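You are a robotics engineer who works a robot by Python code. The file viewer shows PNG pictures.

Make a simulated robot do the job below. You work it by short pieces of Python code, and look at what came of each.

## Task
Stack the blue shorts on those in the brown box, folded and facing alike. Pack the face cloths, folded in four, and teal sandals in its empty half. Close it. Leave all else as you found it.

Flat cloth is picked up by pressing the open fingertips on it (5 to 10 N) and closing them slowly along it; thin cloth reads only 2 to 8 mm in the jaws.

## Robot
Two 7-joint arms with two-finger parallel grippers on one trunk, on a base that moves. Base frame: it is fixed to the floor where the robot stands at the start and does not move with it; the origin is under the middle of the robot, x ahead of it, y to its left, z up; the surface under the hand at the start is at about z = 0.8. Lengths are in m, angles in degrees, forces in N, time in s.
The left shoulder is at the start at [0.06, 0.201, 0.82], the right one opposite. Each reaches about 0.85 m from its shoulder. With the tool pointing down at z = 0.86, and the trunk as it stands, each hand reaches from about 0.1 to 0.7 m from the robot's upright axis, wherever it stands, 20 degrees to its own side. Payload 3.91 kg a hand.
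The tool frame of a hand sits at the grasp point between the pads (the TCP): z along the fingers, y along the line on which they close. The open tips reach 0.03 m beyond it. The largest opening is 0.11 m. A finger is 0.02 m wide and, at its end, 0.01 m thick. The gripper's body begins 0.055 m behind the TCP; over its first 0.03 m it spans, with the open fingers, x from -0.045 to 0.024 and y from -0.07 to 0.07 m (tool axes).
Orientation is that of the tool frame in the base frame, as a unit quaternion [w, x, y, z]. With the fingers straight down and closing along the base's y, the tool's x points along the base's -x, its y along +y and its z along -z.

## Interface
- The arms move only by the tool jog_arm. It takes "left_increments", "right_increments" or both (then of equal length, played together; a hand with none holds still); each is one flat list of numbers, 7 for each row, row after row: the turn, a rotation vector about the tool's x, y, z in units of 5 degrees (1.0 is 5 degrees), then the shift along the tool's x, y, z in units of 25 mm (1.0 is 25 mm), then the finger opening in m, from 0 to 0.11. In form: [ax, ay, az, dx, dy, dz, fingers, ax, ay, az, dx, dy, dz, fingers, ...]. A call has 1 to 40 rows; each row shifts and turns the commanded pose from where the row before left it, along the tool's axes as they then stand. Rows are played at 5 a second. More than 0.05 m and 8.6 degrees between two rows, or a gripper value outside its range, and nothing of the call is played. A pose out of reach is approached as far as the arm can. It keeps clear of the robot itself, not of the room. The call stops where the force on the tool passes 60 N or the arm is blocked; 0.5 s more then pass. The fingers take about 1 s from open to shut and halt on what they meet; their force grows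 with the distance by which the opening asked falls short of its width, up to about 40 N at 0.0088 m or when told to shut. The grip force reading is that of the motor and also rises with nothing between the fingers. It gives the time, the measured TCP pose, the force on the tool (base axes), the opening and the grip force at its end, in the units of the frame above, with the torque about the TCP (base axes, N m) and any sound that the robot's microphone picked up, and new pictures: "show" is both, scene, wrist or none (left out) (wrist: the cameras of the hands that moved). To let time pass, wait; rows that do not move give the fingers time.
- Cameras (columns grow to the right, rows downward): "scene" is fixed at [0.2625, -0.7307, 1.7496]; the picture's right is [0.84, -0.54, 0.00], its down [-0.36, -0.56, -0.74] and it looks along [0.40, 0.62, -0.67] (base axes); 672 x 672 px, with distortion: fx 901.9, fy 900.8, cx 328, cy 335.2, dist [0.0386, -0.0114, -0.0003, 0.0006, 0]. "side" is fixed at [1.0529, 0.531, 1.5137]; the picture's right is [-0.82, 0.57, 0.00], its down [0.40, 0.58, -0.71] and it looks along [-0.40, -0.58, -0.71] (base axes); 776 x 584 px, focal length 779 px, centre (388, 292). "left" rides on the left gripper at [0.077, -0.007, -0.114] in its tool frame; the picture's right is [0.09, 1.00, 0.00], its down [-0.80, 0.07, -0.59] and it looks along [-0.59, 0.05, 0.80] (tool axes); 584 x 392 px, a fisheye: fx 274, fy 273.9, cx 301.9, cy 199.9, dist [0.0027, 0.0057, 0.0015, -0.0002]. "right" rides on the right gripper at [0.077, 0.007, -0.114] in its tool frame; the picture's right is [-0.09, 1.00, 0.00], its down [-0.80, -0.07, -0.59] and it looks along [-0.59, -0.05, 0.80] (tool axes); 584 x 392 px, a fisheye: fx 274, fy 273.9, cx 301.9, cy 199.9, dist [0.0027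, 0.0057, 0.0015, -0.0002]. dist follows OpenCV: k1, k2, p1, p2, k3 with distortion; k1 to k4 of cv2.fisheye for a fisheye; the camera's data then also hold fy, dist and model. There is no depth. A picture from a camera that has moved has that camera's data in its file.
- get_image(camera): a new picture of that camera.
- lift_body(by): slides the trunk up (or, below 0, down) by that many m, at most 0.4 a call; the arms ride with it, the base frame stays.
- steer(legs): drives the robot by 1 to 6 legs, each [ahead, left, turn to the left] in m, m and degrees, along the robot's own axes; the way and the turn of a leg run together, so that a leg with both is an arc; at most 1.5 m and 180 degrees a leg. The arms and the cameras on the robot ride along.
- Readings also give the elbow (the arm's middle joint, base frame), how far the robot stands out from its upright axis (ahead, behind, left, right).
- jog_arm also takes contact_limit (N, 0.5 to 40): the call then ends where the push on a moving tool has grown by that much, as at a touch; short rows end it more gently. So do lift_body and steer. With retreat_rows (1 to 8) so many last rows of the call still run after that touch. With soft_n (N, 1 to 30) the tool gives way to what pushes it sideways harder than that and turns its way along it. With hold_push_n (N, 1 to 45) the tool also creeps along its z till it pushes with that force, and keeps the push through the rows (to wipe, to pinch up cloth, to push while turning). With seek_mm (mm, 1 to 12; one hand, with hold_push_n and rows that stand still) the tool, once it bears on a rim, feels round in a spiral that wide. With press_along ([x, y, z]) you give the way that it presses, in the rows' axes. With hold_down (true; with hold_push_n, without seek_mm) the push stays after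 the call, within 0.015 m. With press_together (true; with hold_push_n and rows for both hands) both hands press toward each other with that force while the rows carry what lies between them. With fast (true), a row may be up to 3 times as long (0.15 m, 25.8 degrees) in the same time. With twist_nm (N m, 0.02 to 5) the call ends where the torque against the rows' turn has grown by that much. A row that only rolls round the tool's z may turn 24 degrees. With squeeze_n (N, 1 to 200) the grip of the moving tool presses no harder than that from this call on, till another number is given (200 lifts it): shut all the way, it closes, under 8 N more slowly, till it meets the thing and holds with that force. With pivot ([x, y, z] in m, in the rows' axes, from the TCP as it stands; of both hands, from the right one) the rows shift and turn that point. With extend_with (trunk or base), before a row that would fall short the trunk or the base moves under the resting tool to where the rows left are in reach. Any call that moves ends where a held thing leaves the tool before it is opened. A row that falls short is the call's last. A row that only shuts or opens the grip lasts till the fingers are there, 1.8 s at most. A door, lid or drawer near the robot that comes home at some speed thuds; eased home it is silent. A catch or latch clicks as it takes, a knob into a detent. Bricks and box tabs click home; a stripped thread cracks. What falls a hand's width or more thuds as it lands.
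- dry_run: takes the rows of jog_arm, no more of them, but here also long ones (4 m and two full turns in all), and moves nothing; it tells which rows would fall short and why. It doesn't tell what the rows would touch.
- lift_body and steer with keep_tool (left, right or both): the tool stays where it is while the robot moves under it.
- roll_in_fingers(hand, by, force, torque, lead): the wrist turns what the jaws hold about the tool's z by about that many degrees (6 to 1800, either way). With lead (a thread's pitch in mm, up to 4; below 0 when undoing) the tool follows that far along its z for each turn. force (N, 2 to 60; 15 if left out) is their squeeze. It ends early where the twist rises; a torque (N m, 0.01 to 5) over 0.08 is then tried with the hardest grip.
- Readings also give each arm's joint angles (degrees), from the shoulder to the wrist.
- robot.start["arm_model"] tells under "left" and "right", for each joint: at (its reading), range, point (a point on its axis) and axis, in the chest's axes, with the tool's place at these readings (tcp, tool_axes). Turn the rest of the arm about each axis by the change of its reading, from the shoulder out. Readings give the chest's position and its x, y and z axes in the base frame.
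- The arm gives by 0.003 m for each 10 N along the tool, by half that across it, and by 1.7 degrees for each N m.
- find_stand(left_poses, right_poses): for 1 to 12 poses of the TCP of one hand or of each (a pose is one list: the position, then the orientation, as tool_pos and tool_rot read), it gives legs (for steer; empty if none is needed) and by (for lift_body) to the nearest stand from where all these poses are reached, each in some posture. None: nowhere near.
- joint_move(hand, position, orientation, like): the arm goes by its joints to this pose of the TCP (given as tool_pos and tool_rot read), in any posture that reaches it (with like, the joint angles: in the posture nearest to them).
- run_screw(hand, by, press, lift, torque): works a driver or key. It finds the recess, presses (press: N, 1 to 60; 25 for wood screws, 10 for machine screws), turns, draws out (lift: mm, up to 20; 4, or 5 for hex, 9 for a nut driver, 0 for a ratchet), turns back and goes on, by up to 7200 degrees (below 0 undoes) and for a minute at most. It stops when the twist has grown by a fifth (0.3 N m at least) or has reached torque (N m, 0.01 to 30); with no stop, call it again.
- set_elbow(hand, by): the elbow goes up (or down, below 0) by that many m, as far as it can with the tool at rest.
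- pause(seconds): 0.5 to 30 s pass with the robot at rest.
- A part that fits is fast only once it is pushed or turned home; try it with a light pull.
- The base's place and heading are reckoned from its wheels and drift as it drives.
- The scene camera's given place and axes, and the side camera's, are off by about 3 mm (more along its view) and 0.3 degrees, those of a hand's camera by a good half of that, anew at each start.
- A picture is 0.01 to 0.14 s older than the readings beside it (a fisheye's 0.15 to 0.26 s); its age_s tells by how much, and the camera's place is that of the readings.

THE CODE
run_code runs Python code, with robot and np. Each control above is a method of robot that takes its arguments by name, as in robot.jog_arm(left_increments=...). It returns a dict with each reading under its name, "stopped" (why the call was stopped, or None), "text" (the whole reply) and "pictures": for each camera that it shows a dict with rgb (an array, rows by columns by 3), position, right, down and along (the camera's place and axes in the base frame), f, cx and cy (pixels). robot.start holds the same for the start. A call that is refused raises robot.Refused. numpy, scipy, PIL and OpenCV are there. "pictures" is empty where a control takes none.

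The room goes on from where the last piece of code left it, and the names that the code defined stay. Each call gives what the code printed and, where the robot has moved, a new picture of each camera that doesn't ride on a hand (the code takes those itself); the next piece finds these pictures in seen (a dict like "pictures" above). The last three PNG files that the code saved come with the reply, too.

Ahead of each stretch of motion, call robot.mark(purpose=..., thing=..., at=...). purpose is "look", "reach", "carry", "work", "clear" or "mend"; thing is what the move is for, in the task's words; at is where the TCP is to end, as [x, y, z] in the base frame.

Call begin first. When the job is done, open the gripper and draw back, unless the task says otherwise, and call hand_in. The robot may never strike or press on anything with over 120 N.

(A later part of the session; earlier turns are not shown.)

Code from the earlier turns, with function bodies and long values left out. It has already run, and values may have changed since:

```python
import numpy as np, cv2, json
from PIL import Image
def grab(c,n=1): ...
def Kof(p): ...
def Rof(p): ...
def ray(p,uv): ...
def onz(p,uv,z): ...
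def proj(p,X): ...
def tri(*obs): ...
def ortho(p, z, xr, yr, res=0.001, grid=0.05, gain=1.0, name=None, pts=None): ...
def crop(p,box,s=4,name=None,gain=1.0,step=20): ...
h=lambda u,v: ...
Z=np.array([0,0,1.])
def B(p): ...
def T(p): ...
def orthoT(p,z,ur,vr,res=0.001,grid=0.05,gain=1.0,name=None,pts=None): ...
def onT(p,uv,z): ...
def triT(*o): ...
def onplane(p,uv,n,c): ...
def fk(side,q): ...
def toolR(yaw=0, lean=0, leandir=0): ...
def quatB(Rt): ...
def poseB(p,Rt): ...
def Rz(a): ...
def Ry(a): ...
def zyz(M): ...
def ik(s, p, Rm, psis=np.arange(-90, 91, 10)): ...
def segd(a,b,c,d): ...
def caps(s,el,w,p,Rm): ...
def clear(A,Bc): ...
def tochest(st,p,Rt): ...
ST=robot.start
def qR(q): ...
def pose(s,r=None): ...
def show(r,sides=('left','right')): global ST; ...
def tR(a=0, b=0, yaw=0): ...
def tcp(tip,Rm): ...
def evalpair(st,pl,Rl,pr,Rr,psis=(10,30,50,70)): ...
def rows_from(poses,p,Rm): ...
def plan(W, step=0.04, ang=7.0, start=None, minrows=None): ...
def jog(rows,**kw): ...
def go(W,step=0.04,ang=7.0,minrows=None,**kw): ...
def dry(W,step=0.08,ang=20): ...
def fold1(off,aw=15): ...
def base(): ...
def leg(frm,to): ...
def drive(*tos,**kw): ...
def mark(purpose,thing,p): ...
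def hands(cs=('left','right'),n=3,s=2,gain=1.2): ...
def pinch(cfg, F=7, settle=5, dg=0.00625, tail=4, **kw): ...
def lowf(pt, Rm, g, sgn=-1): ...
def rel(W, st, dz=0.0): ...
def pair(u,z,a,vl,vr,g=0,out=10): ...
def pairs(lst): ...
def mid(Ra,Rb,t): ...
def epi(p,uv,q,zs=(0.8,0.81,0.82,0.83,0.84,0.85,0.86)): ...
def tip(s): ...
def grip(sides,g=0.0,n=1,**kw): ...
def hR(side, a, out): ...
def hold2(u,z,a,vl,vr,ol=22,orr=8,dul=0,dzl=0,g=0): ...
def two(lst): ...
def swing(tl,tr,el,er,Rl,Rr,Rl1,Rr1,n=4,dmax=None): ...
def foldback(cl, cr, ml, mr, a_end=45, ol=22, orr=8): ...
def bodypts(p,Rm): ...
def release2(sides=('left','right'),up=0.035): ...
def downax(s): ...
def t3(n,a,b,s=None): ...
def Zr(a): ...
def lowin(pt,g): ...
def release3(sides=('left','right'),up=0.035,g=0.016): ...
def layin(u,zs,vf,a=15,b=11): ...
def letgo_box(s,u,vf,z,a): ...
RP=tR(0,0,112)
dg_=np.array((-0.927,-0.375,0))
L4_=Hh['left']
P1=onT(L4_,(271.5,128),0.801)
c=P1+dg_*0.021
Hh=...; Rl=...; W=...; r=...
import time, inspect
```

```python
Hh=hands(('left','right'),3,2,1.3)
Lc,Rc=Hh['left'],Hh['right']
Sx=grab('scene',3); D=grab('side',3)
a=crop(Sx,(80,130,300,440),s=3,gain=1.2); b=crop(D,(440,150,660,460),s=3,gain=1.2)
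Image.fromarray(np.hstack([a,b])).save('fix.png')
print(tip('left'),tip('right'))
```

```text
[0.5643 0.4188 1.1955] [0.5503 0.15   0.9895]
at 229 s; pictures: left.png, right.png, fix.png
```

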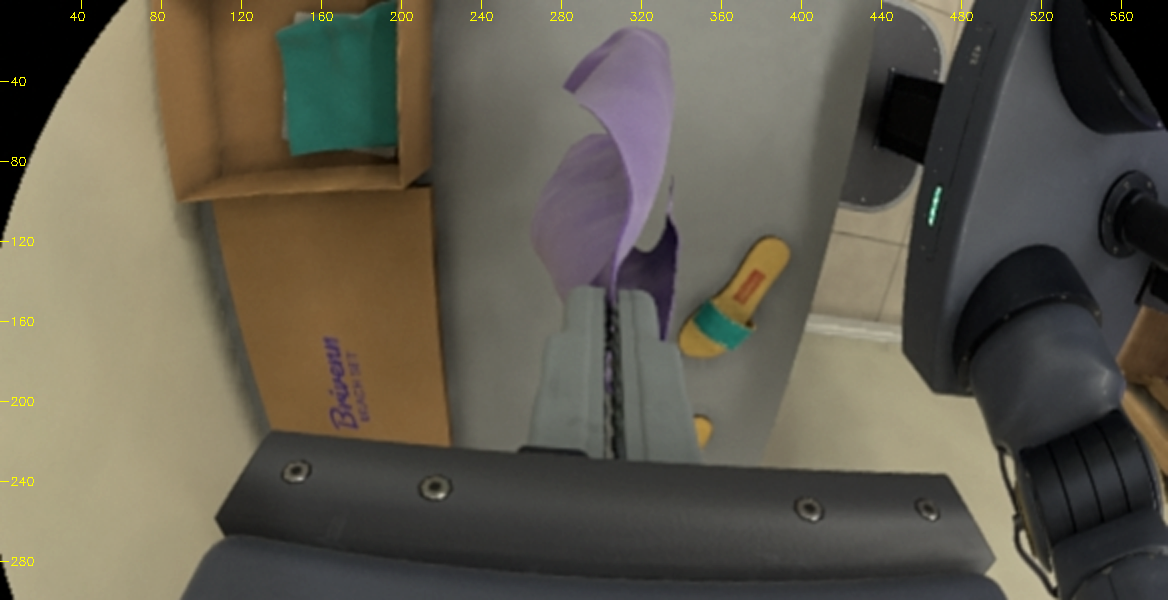

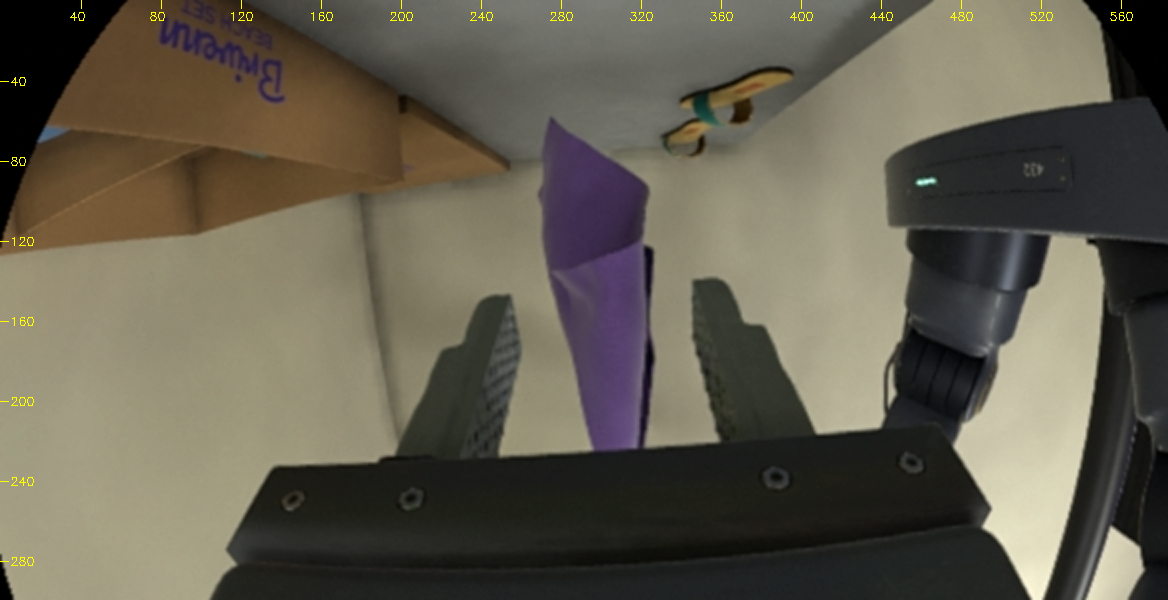

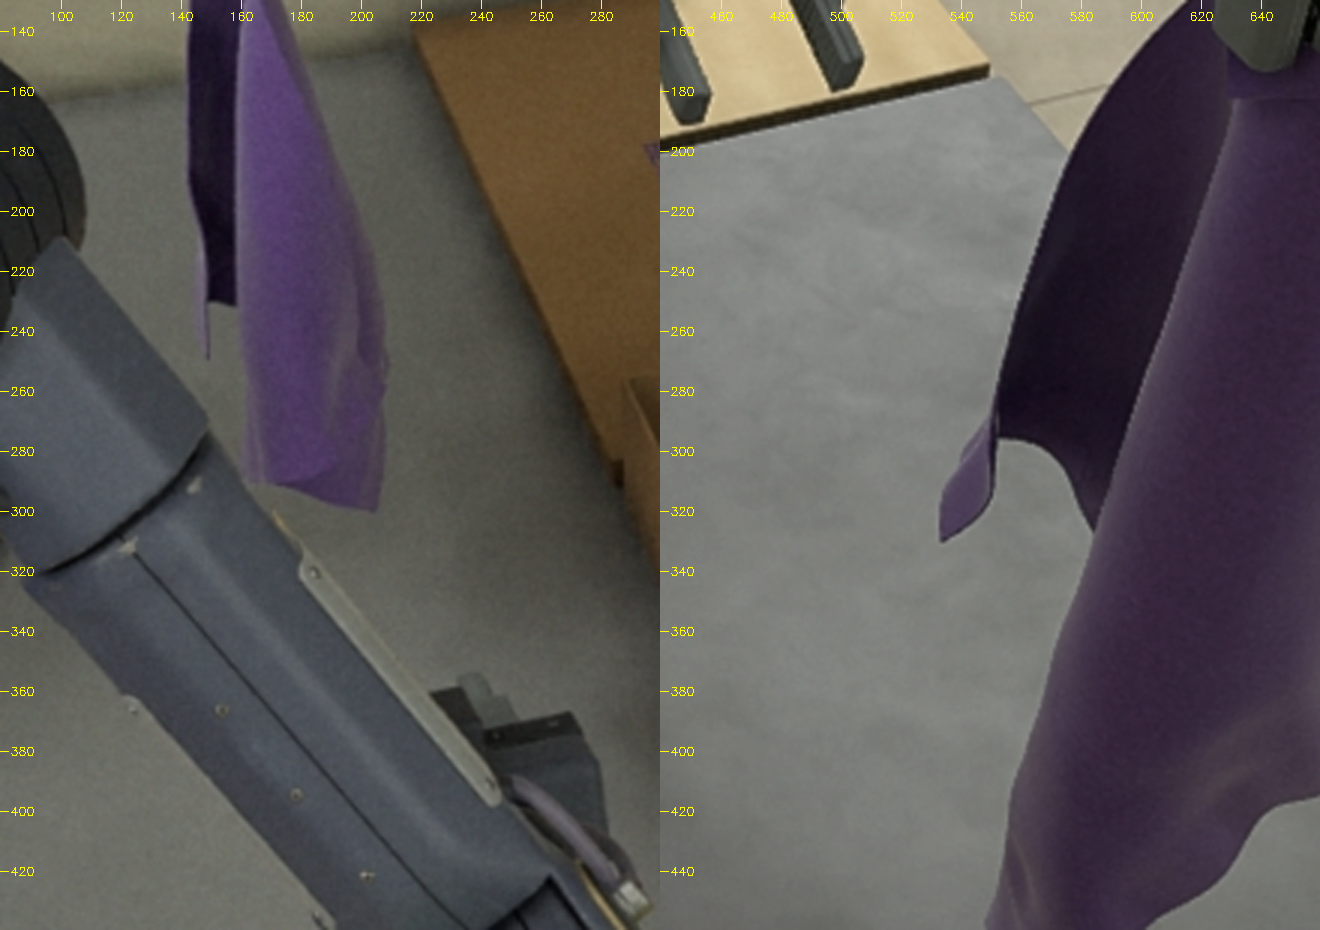

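```python
time.sleep(3.0)
Lc=grab('left',1); Rc=grab('right',1); Sx=grab('scene',1); D=grab('side',1)
a=crop(Lc,(250,0,370,180),s=5,gain=1.3,step=10); b=crop(Rc,(240,40,360,220),s=5,gain=1.5,step=10)
Image.fromarray(np.hstack([a,b])).save('hc.png')
a=crop(Sx,(120,180,240,330),s=5,gain=1.4,step=10); b=crop(D,(510,240,630,390),s=5,gain=1.4,step=10)
Image.fromarray(np.hstack([a,b])).save('fix.png')
```

```text
at 229 s; pictures: hc.png, fix.png
```

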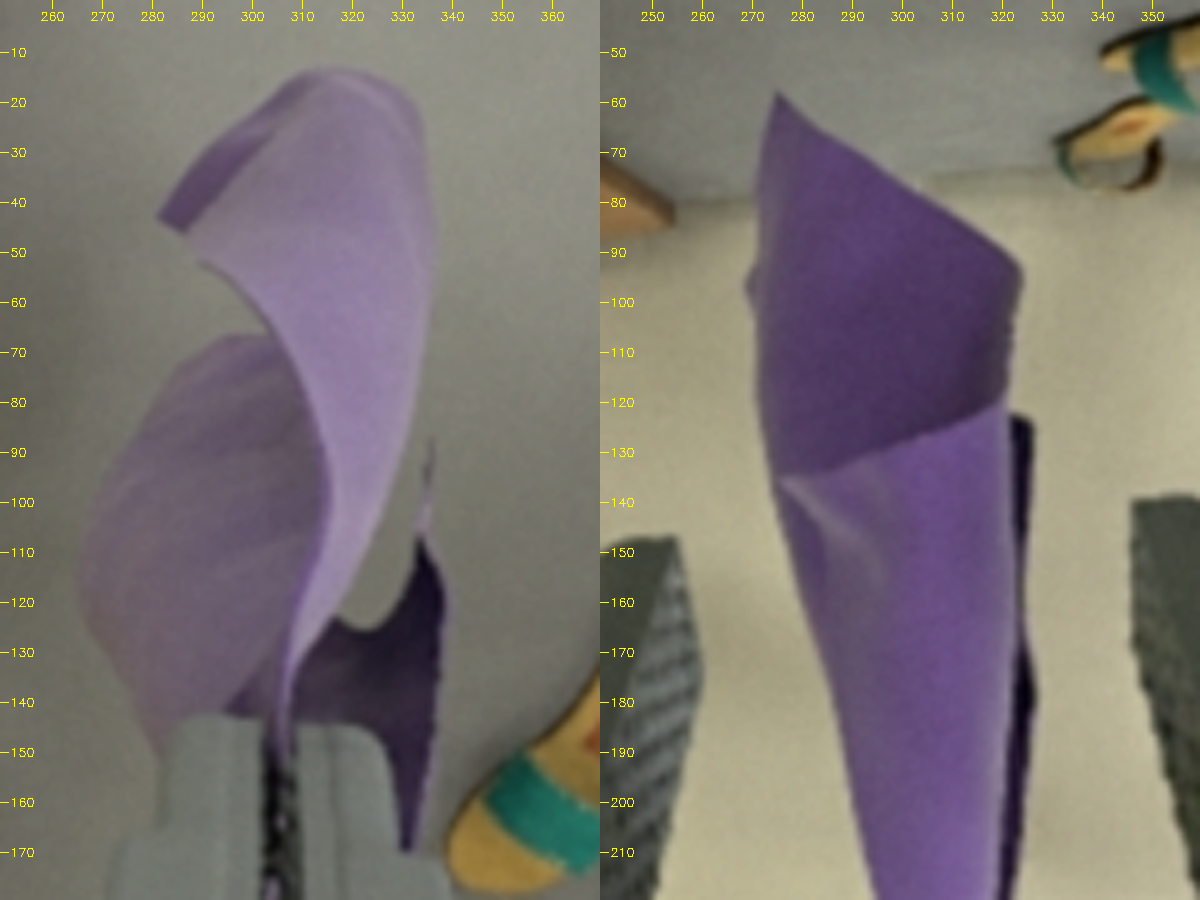

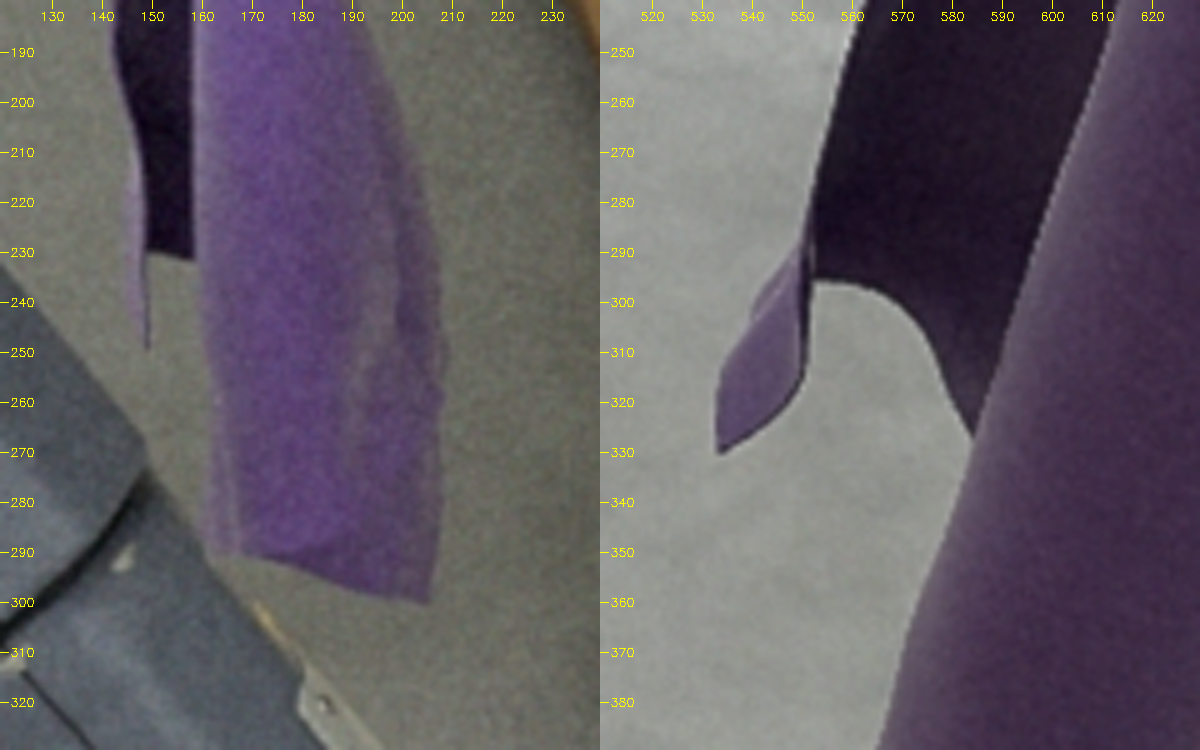

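```python
print('X1',triT((Lc,(281,43)),(Rc,(275,136))), triT((Lc,(281,43)),(Rc,(275,136)),(D,(533,331))))
print('X2',triT((Lc,(336,87)),(Rc,(326,123))), triT((Lc,(336,87)),(Sx,(149,250))), triT((Rc,(326,123)),(Sx,(149,250))))
print('bottom',triT((Rc,(275,58)),(Sx,(205,300))))
def epi(pa,uv,pb,zs):
    for z in zs:
        P=onT(pa,uv,z); print(uv,round(z,3),np.round(P,3),np.round(proj(pb,B(P)),1))
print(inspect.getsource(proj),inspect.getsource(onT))
```

```text
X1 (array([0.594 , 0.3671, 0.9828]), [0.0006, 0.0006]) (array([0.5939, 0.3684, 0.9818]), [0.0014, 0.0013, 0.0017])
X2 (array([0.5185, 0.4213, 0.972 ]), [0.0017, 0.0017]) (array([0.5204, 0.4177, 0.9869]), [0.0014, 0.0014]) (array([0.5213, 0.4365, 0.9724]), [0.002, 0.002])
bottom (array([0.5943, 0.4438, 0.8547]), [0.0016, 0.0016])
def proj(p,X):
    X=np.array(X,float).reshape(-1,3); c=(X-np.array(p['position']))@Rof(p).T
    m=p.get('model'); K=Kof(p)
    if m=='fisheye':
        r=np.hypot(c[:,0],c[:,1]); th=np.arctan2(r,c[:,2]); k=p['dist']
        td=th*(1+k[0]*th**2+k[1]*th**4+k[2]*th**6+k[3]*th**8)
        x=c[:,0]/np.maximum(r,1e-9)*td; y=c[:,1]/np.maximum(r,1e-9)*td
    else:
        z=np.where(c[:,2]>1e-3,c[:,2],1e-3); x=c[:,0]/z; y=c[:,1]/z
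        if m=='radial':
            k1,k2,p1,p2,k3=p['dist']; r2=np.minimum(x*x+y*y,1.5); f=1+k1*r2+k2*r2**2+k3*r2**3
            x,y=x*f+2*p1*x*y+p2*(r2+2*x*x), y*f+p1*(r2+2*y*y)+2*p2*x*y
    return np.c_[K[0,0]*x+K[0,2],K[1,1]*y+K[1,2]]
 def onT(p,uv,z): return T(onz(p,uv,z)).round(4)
at 229 s; pictures: none, as the robot has not moved
```

```python
def match(pa,uv,pb,poly,zs=np.arange(0.84,1.2,0.001)):
    poly=np.array(poly,float); pts=np.vstack([np.linspace(poly[i],poly[i+1],30) for i in range(len(poly)-1)])
    best=None
    for z in zs:
        P=onT(pa,uv,z); q=proj(pb,B(P))[0]; d=np.min(np.linalg.norm(pts-q,axis=1))
        if best is None or d<best[0]: best=(d,P,q)
    return best
low=[(275,136),(290,132),(305,126),(320,120)]
for uv in [(281,43),(284,37),(288,32),(297,23),(305,16),(314,13),(325,15)]:
    d,P,q=match(Lc,uv,Rc,low); print('low',uv,P.round(3),q.round(0),round(d,1))
up=[(275,136),(279,152),(285,177),(290,198),(294,220),(300,260)]
for uv in [(286,46),(289,52),(297,57),(305,68),(313,87)]:
    for z in (0.99,1.01,1.03,1.05,1.08,1.11):
        P=onT(Lc,uv,z); print('up',uv,P.round(3),proj(Rc,B(P))[0].round(0),proj(D,B(P))[0].round(0))
print(proj(Lc,B((0.594,0.444,0.855))))
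for uv in [(266,112),(275,85),(297,67),(282,148)]:
    for z in (0.88,0.93,0.98): P=onT(Lc,uv,z); print('wing',uv,P.round(3),proj(Rc,B(P))[0].round(0),proj(D,B(P))[0].round(0),proj(Sx,B(P))[0].round(0))
crop(D,(480,140,776,584),s=3,gain=1.5,name='D.png');
```

```text
low (281, 43) [0.593 0.367 0.983] [276. 136.] 0.3
low (284, 37) [0.59  0.359 0.982] [277. 135.] 0.2
low (288, 32) [0.586 0.352 0.981] [280. 135.] 0.2
low (297, 23) [0.576 0.34  0.979] [286. 133.] 0.1
low (305, 16) [0.567 0.33  0.977] [293. 131.] 0.1
low (314, 13) [0.556 0.325 0.974] [301. 128.] 0.3
low (325, 15) [0.542 0.326 0.969] [312. 123.] 0.2
up (286, 46) [0.587 0.37  0.99 ] [281. 140.] [541. 322.]
up (286, 46) [0.586 0.368 1.01 ] [283. 155.] [544. 306.]
up (286, 46) [0.585 0.367 1.03 ] [285. 169.] [548. 288.]
up (286, 46) [0.584 0.365 1.05 ] [287. 183.] [551. 271.]
up (286, 46) [0.583 0.362 1.08 ] [290. 203.] [556. 242.]
up (286, 46) [0.581 0.36  1.11 ] [293. 223.] [562. 212.]
up (289, 52) [0.582 0.377 0.99 ] [285. 140.] [549. 327.]
up (289, 52) [0.582 0.375 1.01 ] [287. 154.] [552. 310.]
up (289, 52) [0.581 0.373 1.03 ] [288. 168.] [555. 292.]
up (289, 52) [0.58  0.371 1.05 ] [290. 182.] [558. 274.]
up (289, 52) [0.58  0.368 1.08 ] [292. 202.] [563. 246.]
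up (289, 52) [0.578 0.365 1.11 ] [295. 222.] [568. 215.]
up (297, 57) [0.572 0.383 0.99 ] [292. 139.] [562. 328.]
up (297, 57) [0.572 0.381 1.01 ] [294. 153.] [564. 311.]
up (297, 57) [0.572 0.378 1.03 ] [295. 167.] [567. 294.]
up (297, 57) [0.572 0.376 1.05 ] [296. 180.] [569. 275.]
up (297, 57) [0.572 0.372 1.08 ] [298. 201.] [573. 247.]
up (297, 57) [0.572 0.368 1.11 ] [300. 221.] [577. 216.]
up (305, 68) [0.561 0.396 0.99 ] [300. 138.] [580. 336.]
up (305, 68) [0.562 0.393 1.01 ] [301. 151.] [582. 318.]
up (305, 68) [0.562 0.39  1.03 ] [302. 165.] [583. 300.]
up (305, 68) [0.563 0.387 1.05 ] [303. 178.] [585. 281.]
up (305, 68) [0.564 0.382 1.08 ] [304. 198.] [588. 252.]
up (305, 68) [0.565 0.377 1.11 ] [305. 218.] [590. 221.]
up (313, 87) [0.549 0.42  0.99 ] [309. 136.] [606. 351.]
up (313, 87) [0.55  0.416 1.01 ] [309. 149.] [607. 333.]
up (313, 87) [0.551 0.411 1.03 ] [309. 162.] [607. 314.]
up (313, 87) [0.553 0.407 1.05 ] [309. 175.] [608. 294.]
up (313, 87) [0.554 0.4   1.08 ] [310. 195.] [609. 263.]
up (313, 87) [0.556 0.393 1.11 ] [310. 214.] [610. 230.]
[[282.7709  80.5868]]
wing (266, 112) [0.619 0.497 0.88 ] [266.  79.] [559. 512.] [210. 265.]
wing (266, 112) [0.614 0.48  0.93 ] [270. 104.] [564. 464.] [207. 246.]
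wing (266, 112) [0.608 0.463 0.98 ] [274. 132.] [569. 413.] [203. 225.]
wing (275, 85) [0.605 0.447 0.88 ] [269.  74.] [546. 463.] [209. 285.]
wing (275, 85) [0.602 0.436 0.93 ] [273. 102.] [552. 421.] [205. 264.]
wing (275, 85) [0.598 0.424 0.98 ] [277. 132.] [557. 376.] [201. 241.]
wing (297, 67) [0.571 0.414 0.88 ] [288.  68.] [561. 425.] [192. 303.]
wing (297, 67) [0.571 0.406 0.93 ] [290.  99.] [565. 387.] [189. 280.]
wing (297, 67) [0.571 0.398 0.98 ] [293. 131.] [569. 347.] [187. 255.]
wing (282, 148) [0.587 0.566 0.88 ] [286.  82.] [632. 570.] [182. 244.]
wing (282, 148) [0.585 0.541 0.93 ] [288. 105.] [631. 514.] [180. 227.]
wing (282, 148) [0.584 0.517 0.98 ] [291. 129.] [630. 456.] [179. 209.]
at 229 s; pictures: D.png
```

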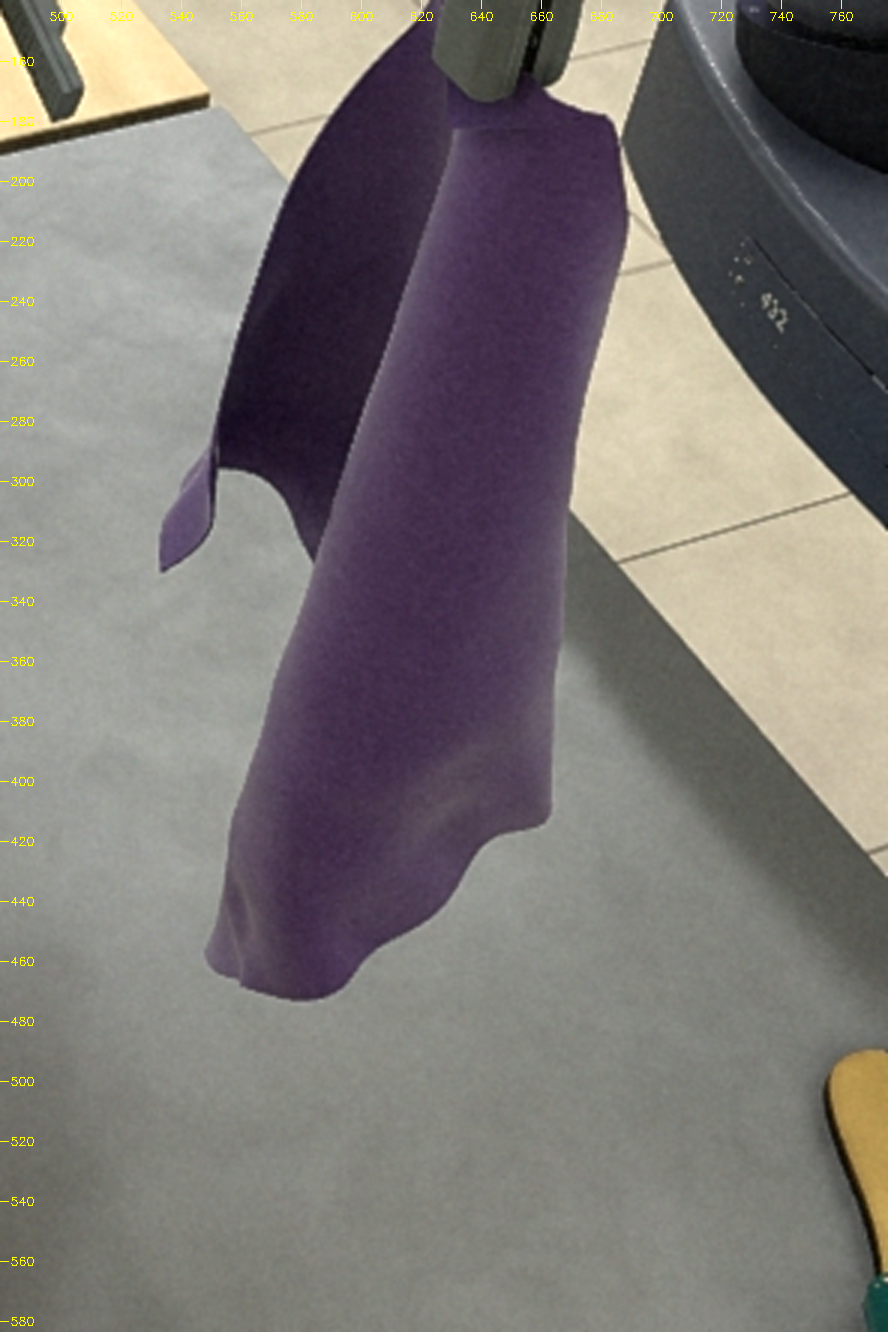

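```python
RL=tR(0,0,-35); RG=Zr(-8)@tR(0,80,90)
pl,Rl0=pose('left'); pr,Rr0=pose('right')
W={'left':[],'right':[]}
for t in (1/3,2/3,1):
    Rm=tR(0,0,90-125*t); W['left'].append((pl*(1-t)+tcp((0.57,0.36,1.196),RL)*t,Rm,0))
    Rq=mid(Rr0,RG,t); W['right'].append((pr*(1-t)+tcp((0.497,0.245,1.01),RG)*t,Rq,0.04))
r=dry(W)
W2={s:list(W[s]) for s in W}
X=np.array([0.51,0.365,0.983]); tg=X+0.018*RG[:,2]+np.array([0,0,0.012])
W2['left'].append(W['left'][-1]); W2['right'].append((tcp(tg,RG),RG,0.04))
r=dry(W2)
sep=0.231; eL,eR=hold2(0.485,1.09,0,0.44,0.44-sep,ol=20)
Ws=swing(np.array([0.57,0.36,1.196]),tg,eL[0]+eL[1][:,2]*0.03,eR[0]+eR[1][:,2]*0.03,RL,RG,eL[1],eR[1],n=5)
W3={s:W2[s]+Ws[s] for s in W}
r=dry(W3)
```

```text
7 rows: every row is in reach
8 rows: every row is in reach
15 rows: every row is in reach
at 229 s; pictures: scene, side
```

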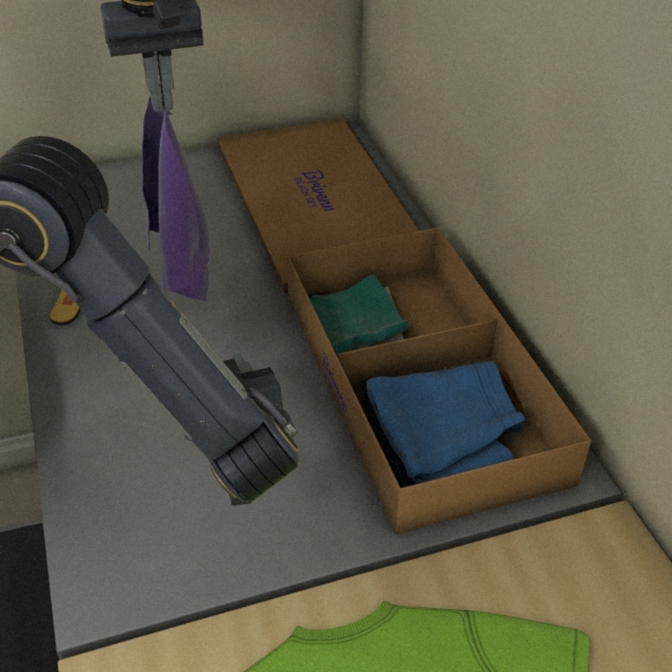

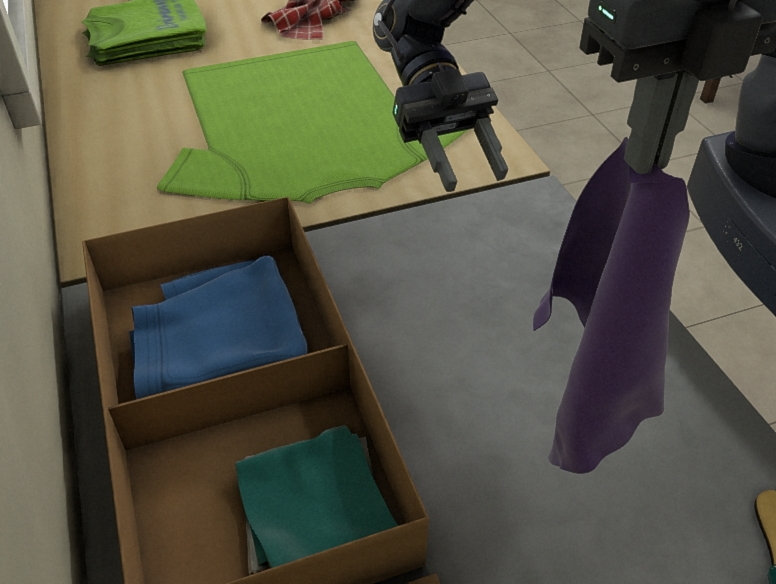

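```python
mark('reach','second corner of the purple face cloth',tcp(tg,RG))
r=go(W,step=0.03,ang=6.5); show(r)
Lc=grab('left',2); Rc=grab('right',2); Sx=grab('scene',1); D=grab('side',1)
a=crop(Lc,(200,0,420,240),s=3,gain=1.3,step=20); b=crop(Rc,(190,0,410,240),s=3,gain=1.6,step=20)
Image.fromarray(np.hstack([a,b])).save('hc.png')
```

```text
t=233.1 stopped=None
 left: p=[0.5697 0.3606 1.2248] z=[ 0.  0. -1.] y=[0.57 0.82 0.  ] F=[ 0.3 -0.2 -0.4] gap=0.0024 gf=21.3 q=[-30.0, 35.2, 9.4, 66.6, -21.1, 91.4, 5.8] el=[0.33 0.56 1.42]
 right: p=[0.493  0.2159 1.0149] z=[ 0.14  0.97 -0.18] y=[-0.99  0.14 -0.  ] F=[-0.5  0.1 -0.3] gap=0.04 gf=0.0 q=[8.5, 42.5, -23.4, 115.9, -110.5, -82.5, 15.3] el=[0.38 0.04 1.35]
 base T=[0.102 0.364] hd=-0.4 chest z=1.1301
left joints allow a turn about the tool's z of: [190.0, -180.0] |right joints allow a turn about the tool's z of: [160.0, -230.0] |stops so far: 1
t=233.1 stopped=None
 left: p=[0.5697 0.3606 1.2248] z=[ 0.  0. -1.] y=[0.57 0.82 0.  ] F=[ 0.3 -0.2 -0.4] gap=0.0024 gf=21.3 q=[-30.0, 35.2, 9.4, 66.6, -21.1, 91.4, 5.8] el=[0.33 0.56 1.42]
 right: p=[0.493  0.2159 1.0149] z=[ 0.14  0.97 -0.18] y=[-0.99  0.14 -0.  ] F=[-0.5  0.1 -0.3] gap=0.04 gf=0.0 q=[8.5, 42.5, -23.4, 115.9, -110.5, -82.5, 15.3] el=[0.38 0.04 1.35]
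 base T=[0.102 0.364] hd=-0.4 chest z=1.1301
left joints allow a turn about the tool's z of: [190.0, -180.0] |right joints allow a turn about the tool's z of: [160.0, -230.0] |stops so far: 1
at 234 s; pictures: scene, side, hc.png
```

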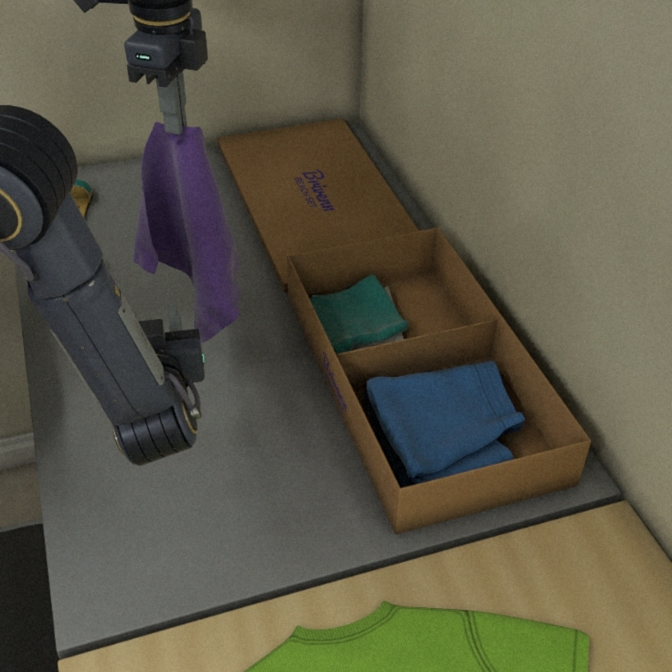

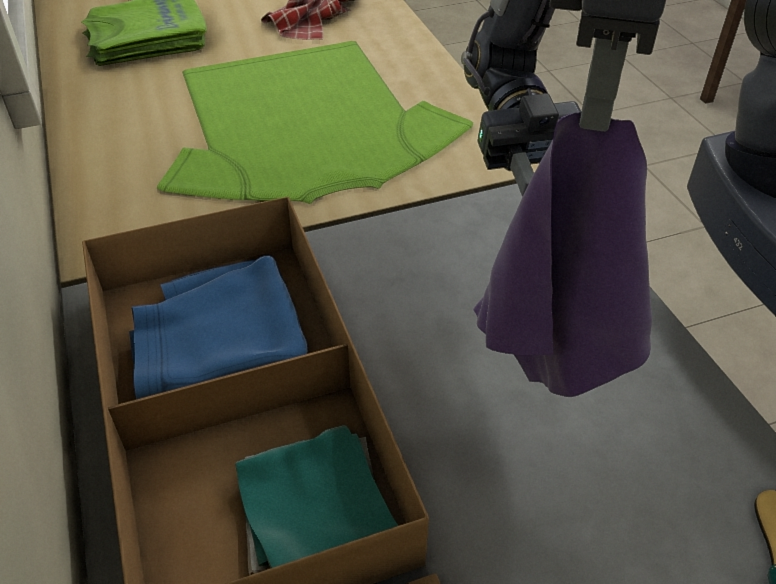

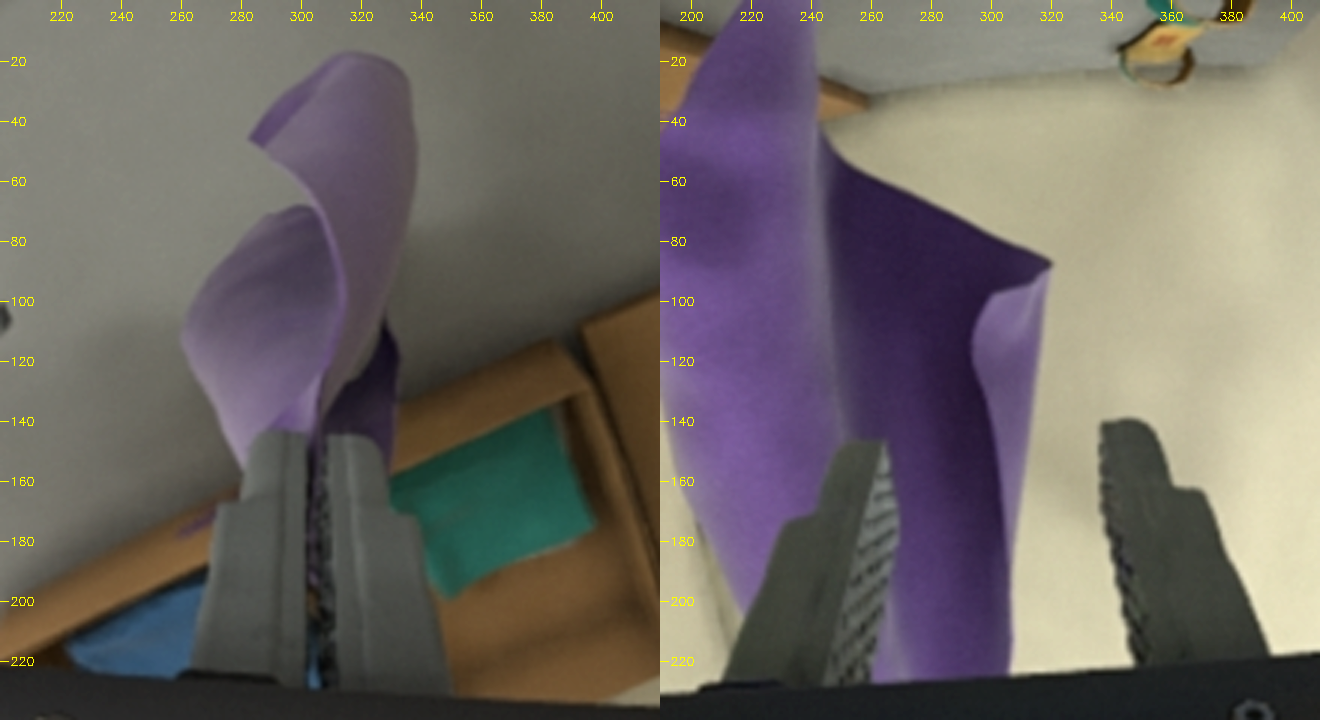

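```python
time.sleep(3.0)
Lc=grab('left',2); Rc=grab('right',2); Sx=grab('scene',2)
a=crop(Lc,(255,0,355,120),s=6,gain=1.5,step=10); b=crop(Rc,(250,60,350,180),s=6,gain=1.8,step=10)
Image.fromarray(np.hstack([a,b])).save('hc.png')
crop(Sx,(110,200,230,320),s=6,gain=1.8,step=10,name='sx.png');
```

```text
at 237 s; pictures: hc.png, sx.png
```

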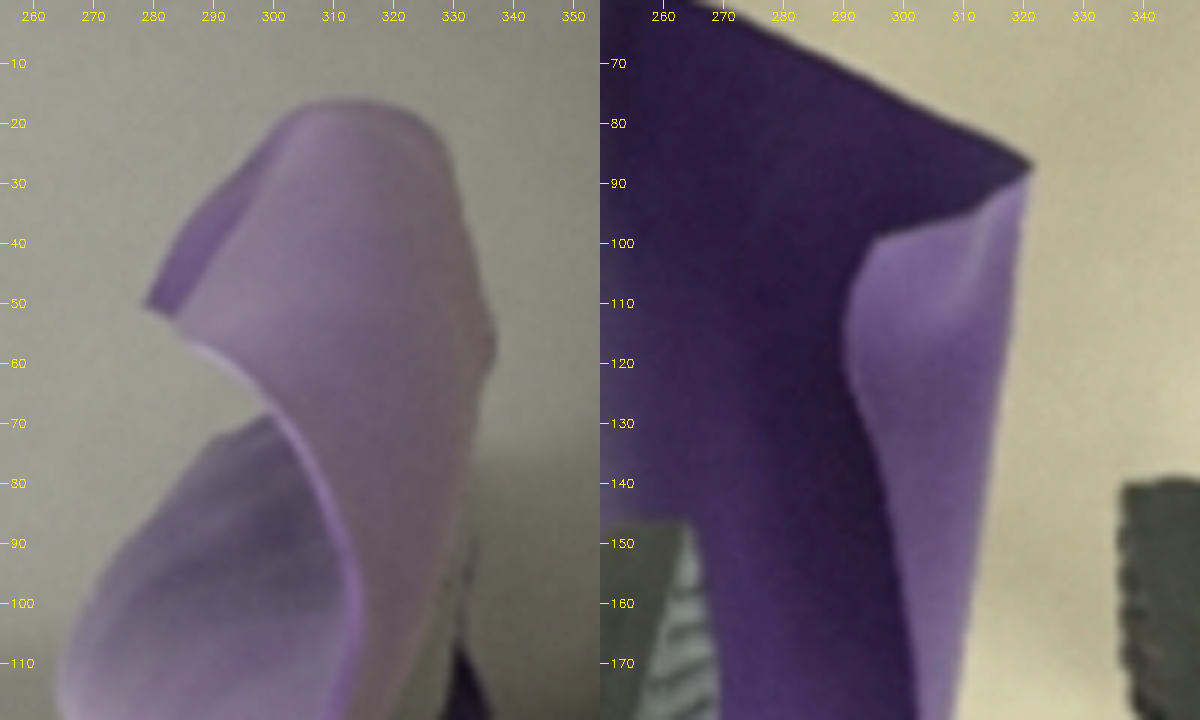

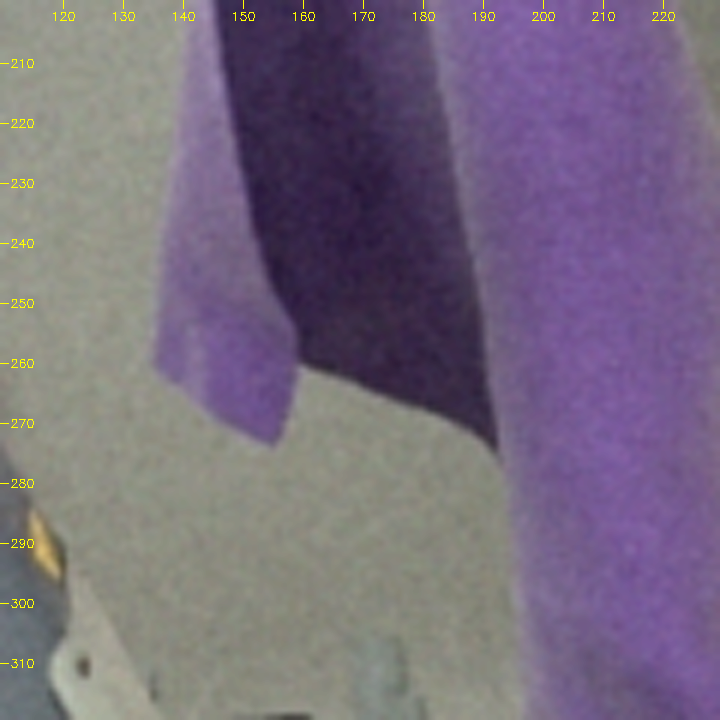

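```python
print(triT((Lc,(278.3,50.5)),(Rc,(295.5,99))), triT((Lc,(278.3,50.5)),(Rc,(295.5,99)),(Sx,(155.5,274))))
low=[(295.5,99),(303,97.5),(311,95),(316,91),(322,87)]
for uv in [(281,44),(285,37),(292,29),(302,19)]:
    d,P,q=match(Lc,uv,Rc,low); print('low',uv,P.round(3),q.round(0),round(d,1))
for uv in [(292,105),(290,115),(293,128),(297,142),(301,160)]:
    # upper edge: seen in the right camera, matched on the left camera's outline
    o=np.array(Rc['position']); best=None
    poly=np.array([(278.3,50.5),(283,53),(286,57),(293,61),(300,68),(306,78),(311,88),(314,100)],float); pts=np.vstack([np.linspace(poly[i],poly[i+1],30) for i in range(len(poly)-1)])
    d0=onz(Rc,uv,o[2]+0.05)-o; d0/=np.linalg.norm(d0)
    for s in np.arange(0.15,0.35,0.001):
        P=o+d0*s; dd=np.min(np.linalg.norm(pts-proj(Lc,P)[0],axis=1))
        if best is None or dd<best[0]: best=(dd,T(P),proj(Sx,P)[0])
    print('up',uv,best[1].round(3),round(best[0],1),best[2].round(0))
```

```text
(array([0.5172, 0.3562, 0.9822]), [0.0011, 0.0011]) (array([0.5184, 0.3583, 0.9847]), [0.0029, 0.0022, 0.0033])
low (281, 44) [0.511 0.364 0.982] [304.  97.] 0.3
low (285, 37) [0.505 0.372 0.981] [311.  95.] 0.2
low (292, 29) [0.501 0.385 0.978] [316.  91.] 0.4
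low (302, 19) [0.495 0.402 0.975] [322.  87.] 0.5
up (292, 105) [0.523 0.361 0.988] 0.2 [157. 272.]
up (290, 115) [0.526 0.362 0.999] 0.0 [158. 265.]
up (293, 128) [0.525 0.363 1.013] 0.3 [156. 257.]
up (297, 142) [0.523 0.365 1.028] 0.3 [152. 247.]
up (301, 160) [0.52  0.367 1.049] 0.0 [148. 234.]
at 237 s; pictures: none, as the robot has not moved
```

```python
X=np.array([0.5175,0.3565,0.9825]); n=np.array([0.990,-0.139,0]); 
tg=X+0.0195*np.array([0.139,0.990,0])+np.array([0,0,0.0115])-0.004*n
mark('reach','second corner of the purple face cloth',tcp(tg,RG))
r=go({'right':[(tcp(tg-RG[:,2]*0.04,RG),RG,0.038),(tcp(tg,RG),RG,0.036)]},step=[0.03,0.014]); show(r,('right',))
Lc=grab('left',2); Rc=grab('right',2)
a=crop(Lc,(230,0,370,140),s=5,gain=1.5,step=10); b=crop(Rc,(230,90,370,230),s=5,gain=1.8,step=10)
Image.fromarray(np.hstack([a,b])).save('hc.png')
```

```text
t=238.9 stopped=None
 right: p=[0.5121 0.3467 0.9998] z=[ 0.14  0.98 -0.17] y=[-0.99  0.14  0.  ] F=[-0.4 -0.1 -0.3] gap=0.037 gf=0.1 q=[-3.5, 50.5, -12.9, 117.7, -90.8, -69.9, 11.0] el=[0.42 0.1  1.34]
 base T=[0.102 0.364] hd=-0.4 chest z=1.1298
right joints allow a turn about the tool's z of: [160.0, -180.0] |stops so far: 1
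t=238.9 stopped=None
 right: p=[0.5121 0.3467 0.9998] z=[ 0.14  0.98 -0.17] y=[-0.99  0.14  0.  ] F=[-0.4 -0.1 -0.3] gap=0.037 gf=0.1 q=[-3.5, 50.5, -12.9, 117.7, -90.8, -69.9, 11.0] el=[0.42 0.1  1.34]
 base T=[0.102 0.364] hd=-0.4 chest z=1.1298
right joints allow a turn about the tool's z of: [160.0, -180.0] |stops so far: 1
at 239 s; pictures: scene, side, hc.png
```

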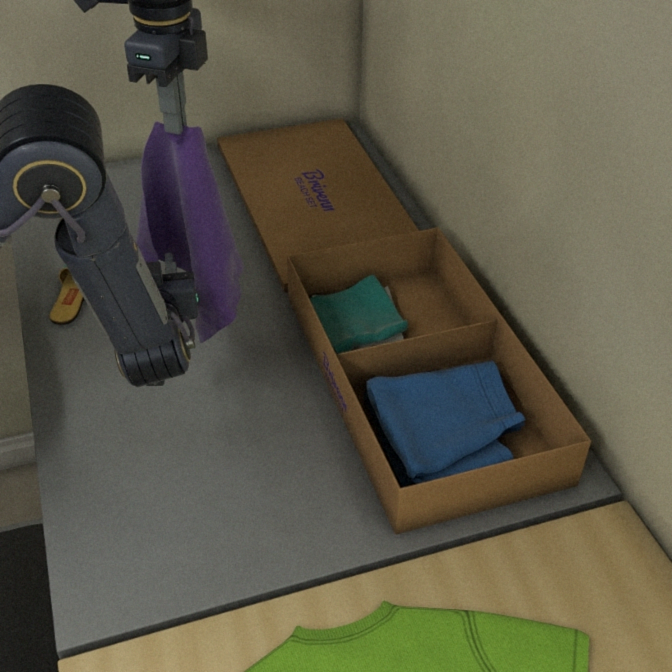

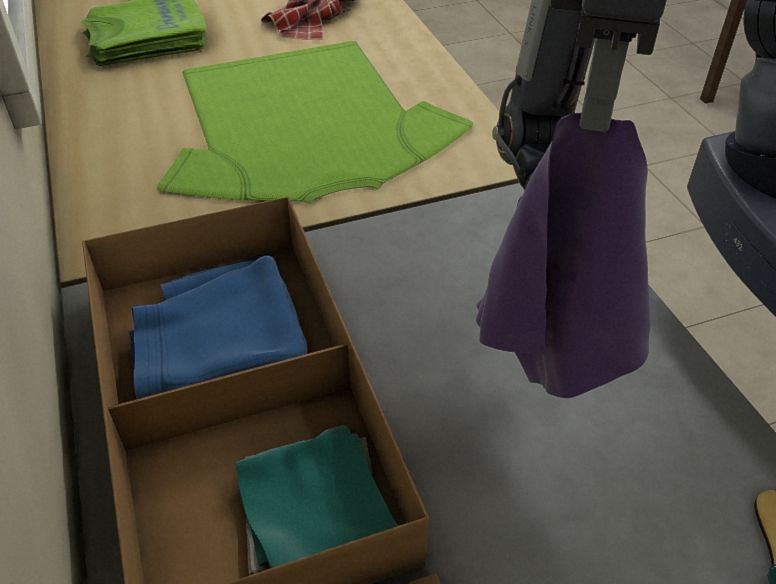

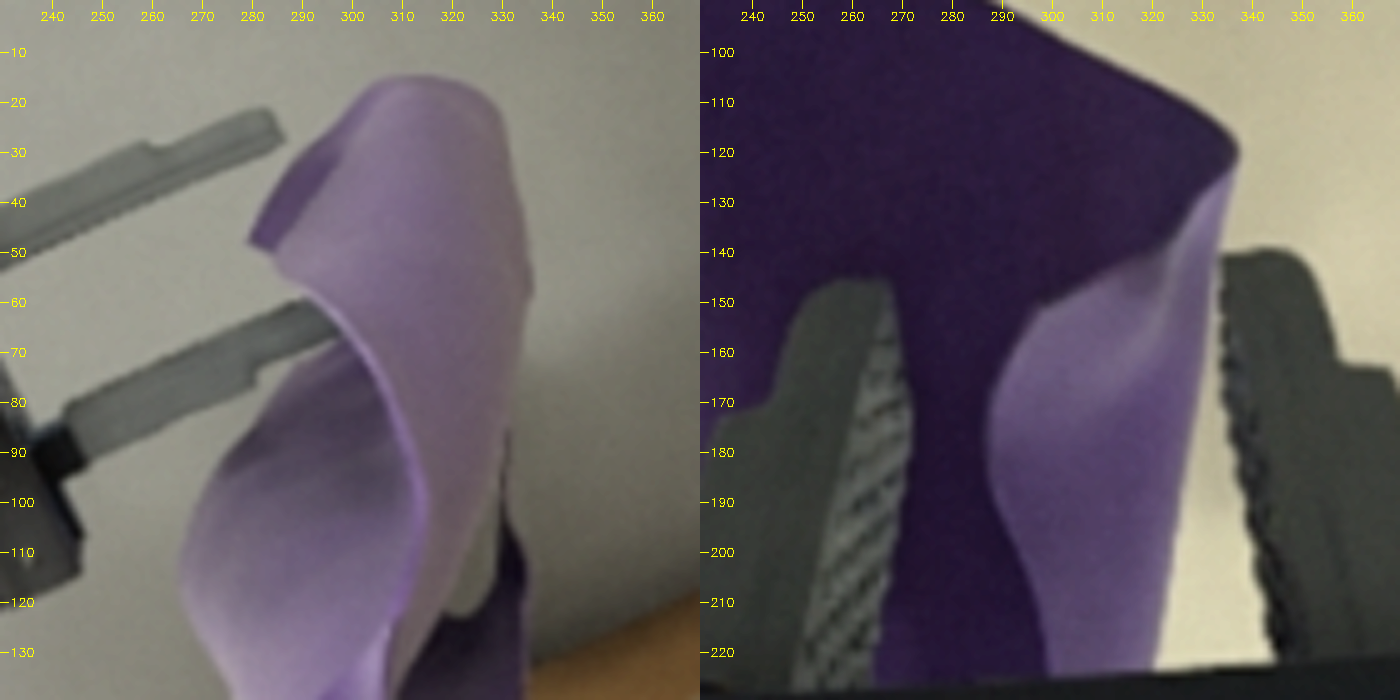

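```python
tg2=tg+0.004*np.array([0.139,0.990,0])-0.003*n
r=go({'right':[(tcp(tg2,RG),RG,0.028)]},step=0.004)
r=grip(['right']); show(r,('right',))
Lc=grab('left',2); Rc=grab('right',2)
a=crop(Lc,(230,0,370,140),s=5,gain=1.5,step=10); b=crop(Rc,(230,90,370,230),s=5,gain=1.8,step=10)
Image.fromarray(np.hstack([a,b])).save('hc.png')
```

```text
t=240.4 stopped=None
 right: p=[0.5096 0.3512 0.999 ] z=[ 0.14  0.98 -0.17] y=[-0.99  0.14  0.  ] F=[-0.3  0.3 -0.2] gap=0.0278 gf=0.1 q=[-3.8, 50.8, -12.4, 118.1, -90.1, -69.5, 10.4] el=[0.42 0.1  1.34]
 base T=[0.102 0.364] hd=-0.4 chest z=1.1298
right joints allow a turn about the tool's z of: [160.0, -180.0] |stops so far: 1
t=242.4 stopped=None
 right: p=[0.5097 0.351  0.9986] z=[ 0.14  0.98 -0.17] y=[-0.99  0.14  0.  ] F=[-0.2  0.3 -0.2] gap=0.0019 gf=20.6 q=[-3.8, 50.8, -12.4, 118.1, -90.1, -69.5, 10.3] el=[0.42 0.1  1.34]
 base T=[0.102 0.364] hd=-0.4 chest z=1.1298
right joints allow a turn about the tool's z of: [160.0, -180.0] |stops so far: 1
t=242.4 stopped=None
 right: p=[0.5097 0.351  0.9986] z=[ 0.14  0.98 -0.17] y=[-0.99  0.14  0.  ] F=[-0.2  0.3 -0.2] gap=0.0019 gf=20.6 q=[-3.8, 50.8, -12.4, 118.1, -90.1, -69.5, 10.3] el=[0.42 0.1  1.34]
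 base T=[0.102 0.364] hd=-0.4 chest z=1.1298
right joints allow a turn about the tool's z of: [160.0, -180.0] |stops so far: 1
at 243 s; pictures: scene, side, hc.png
```

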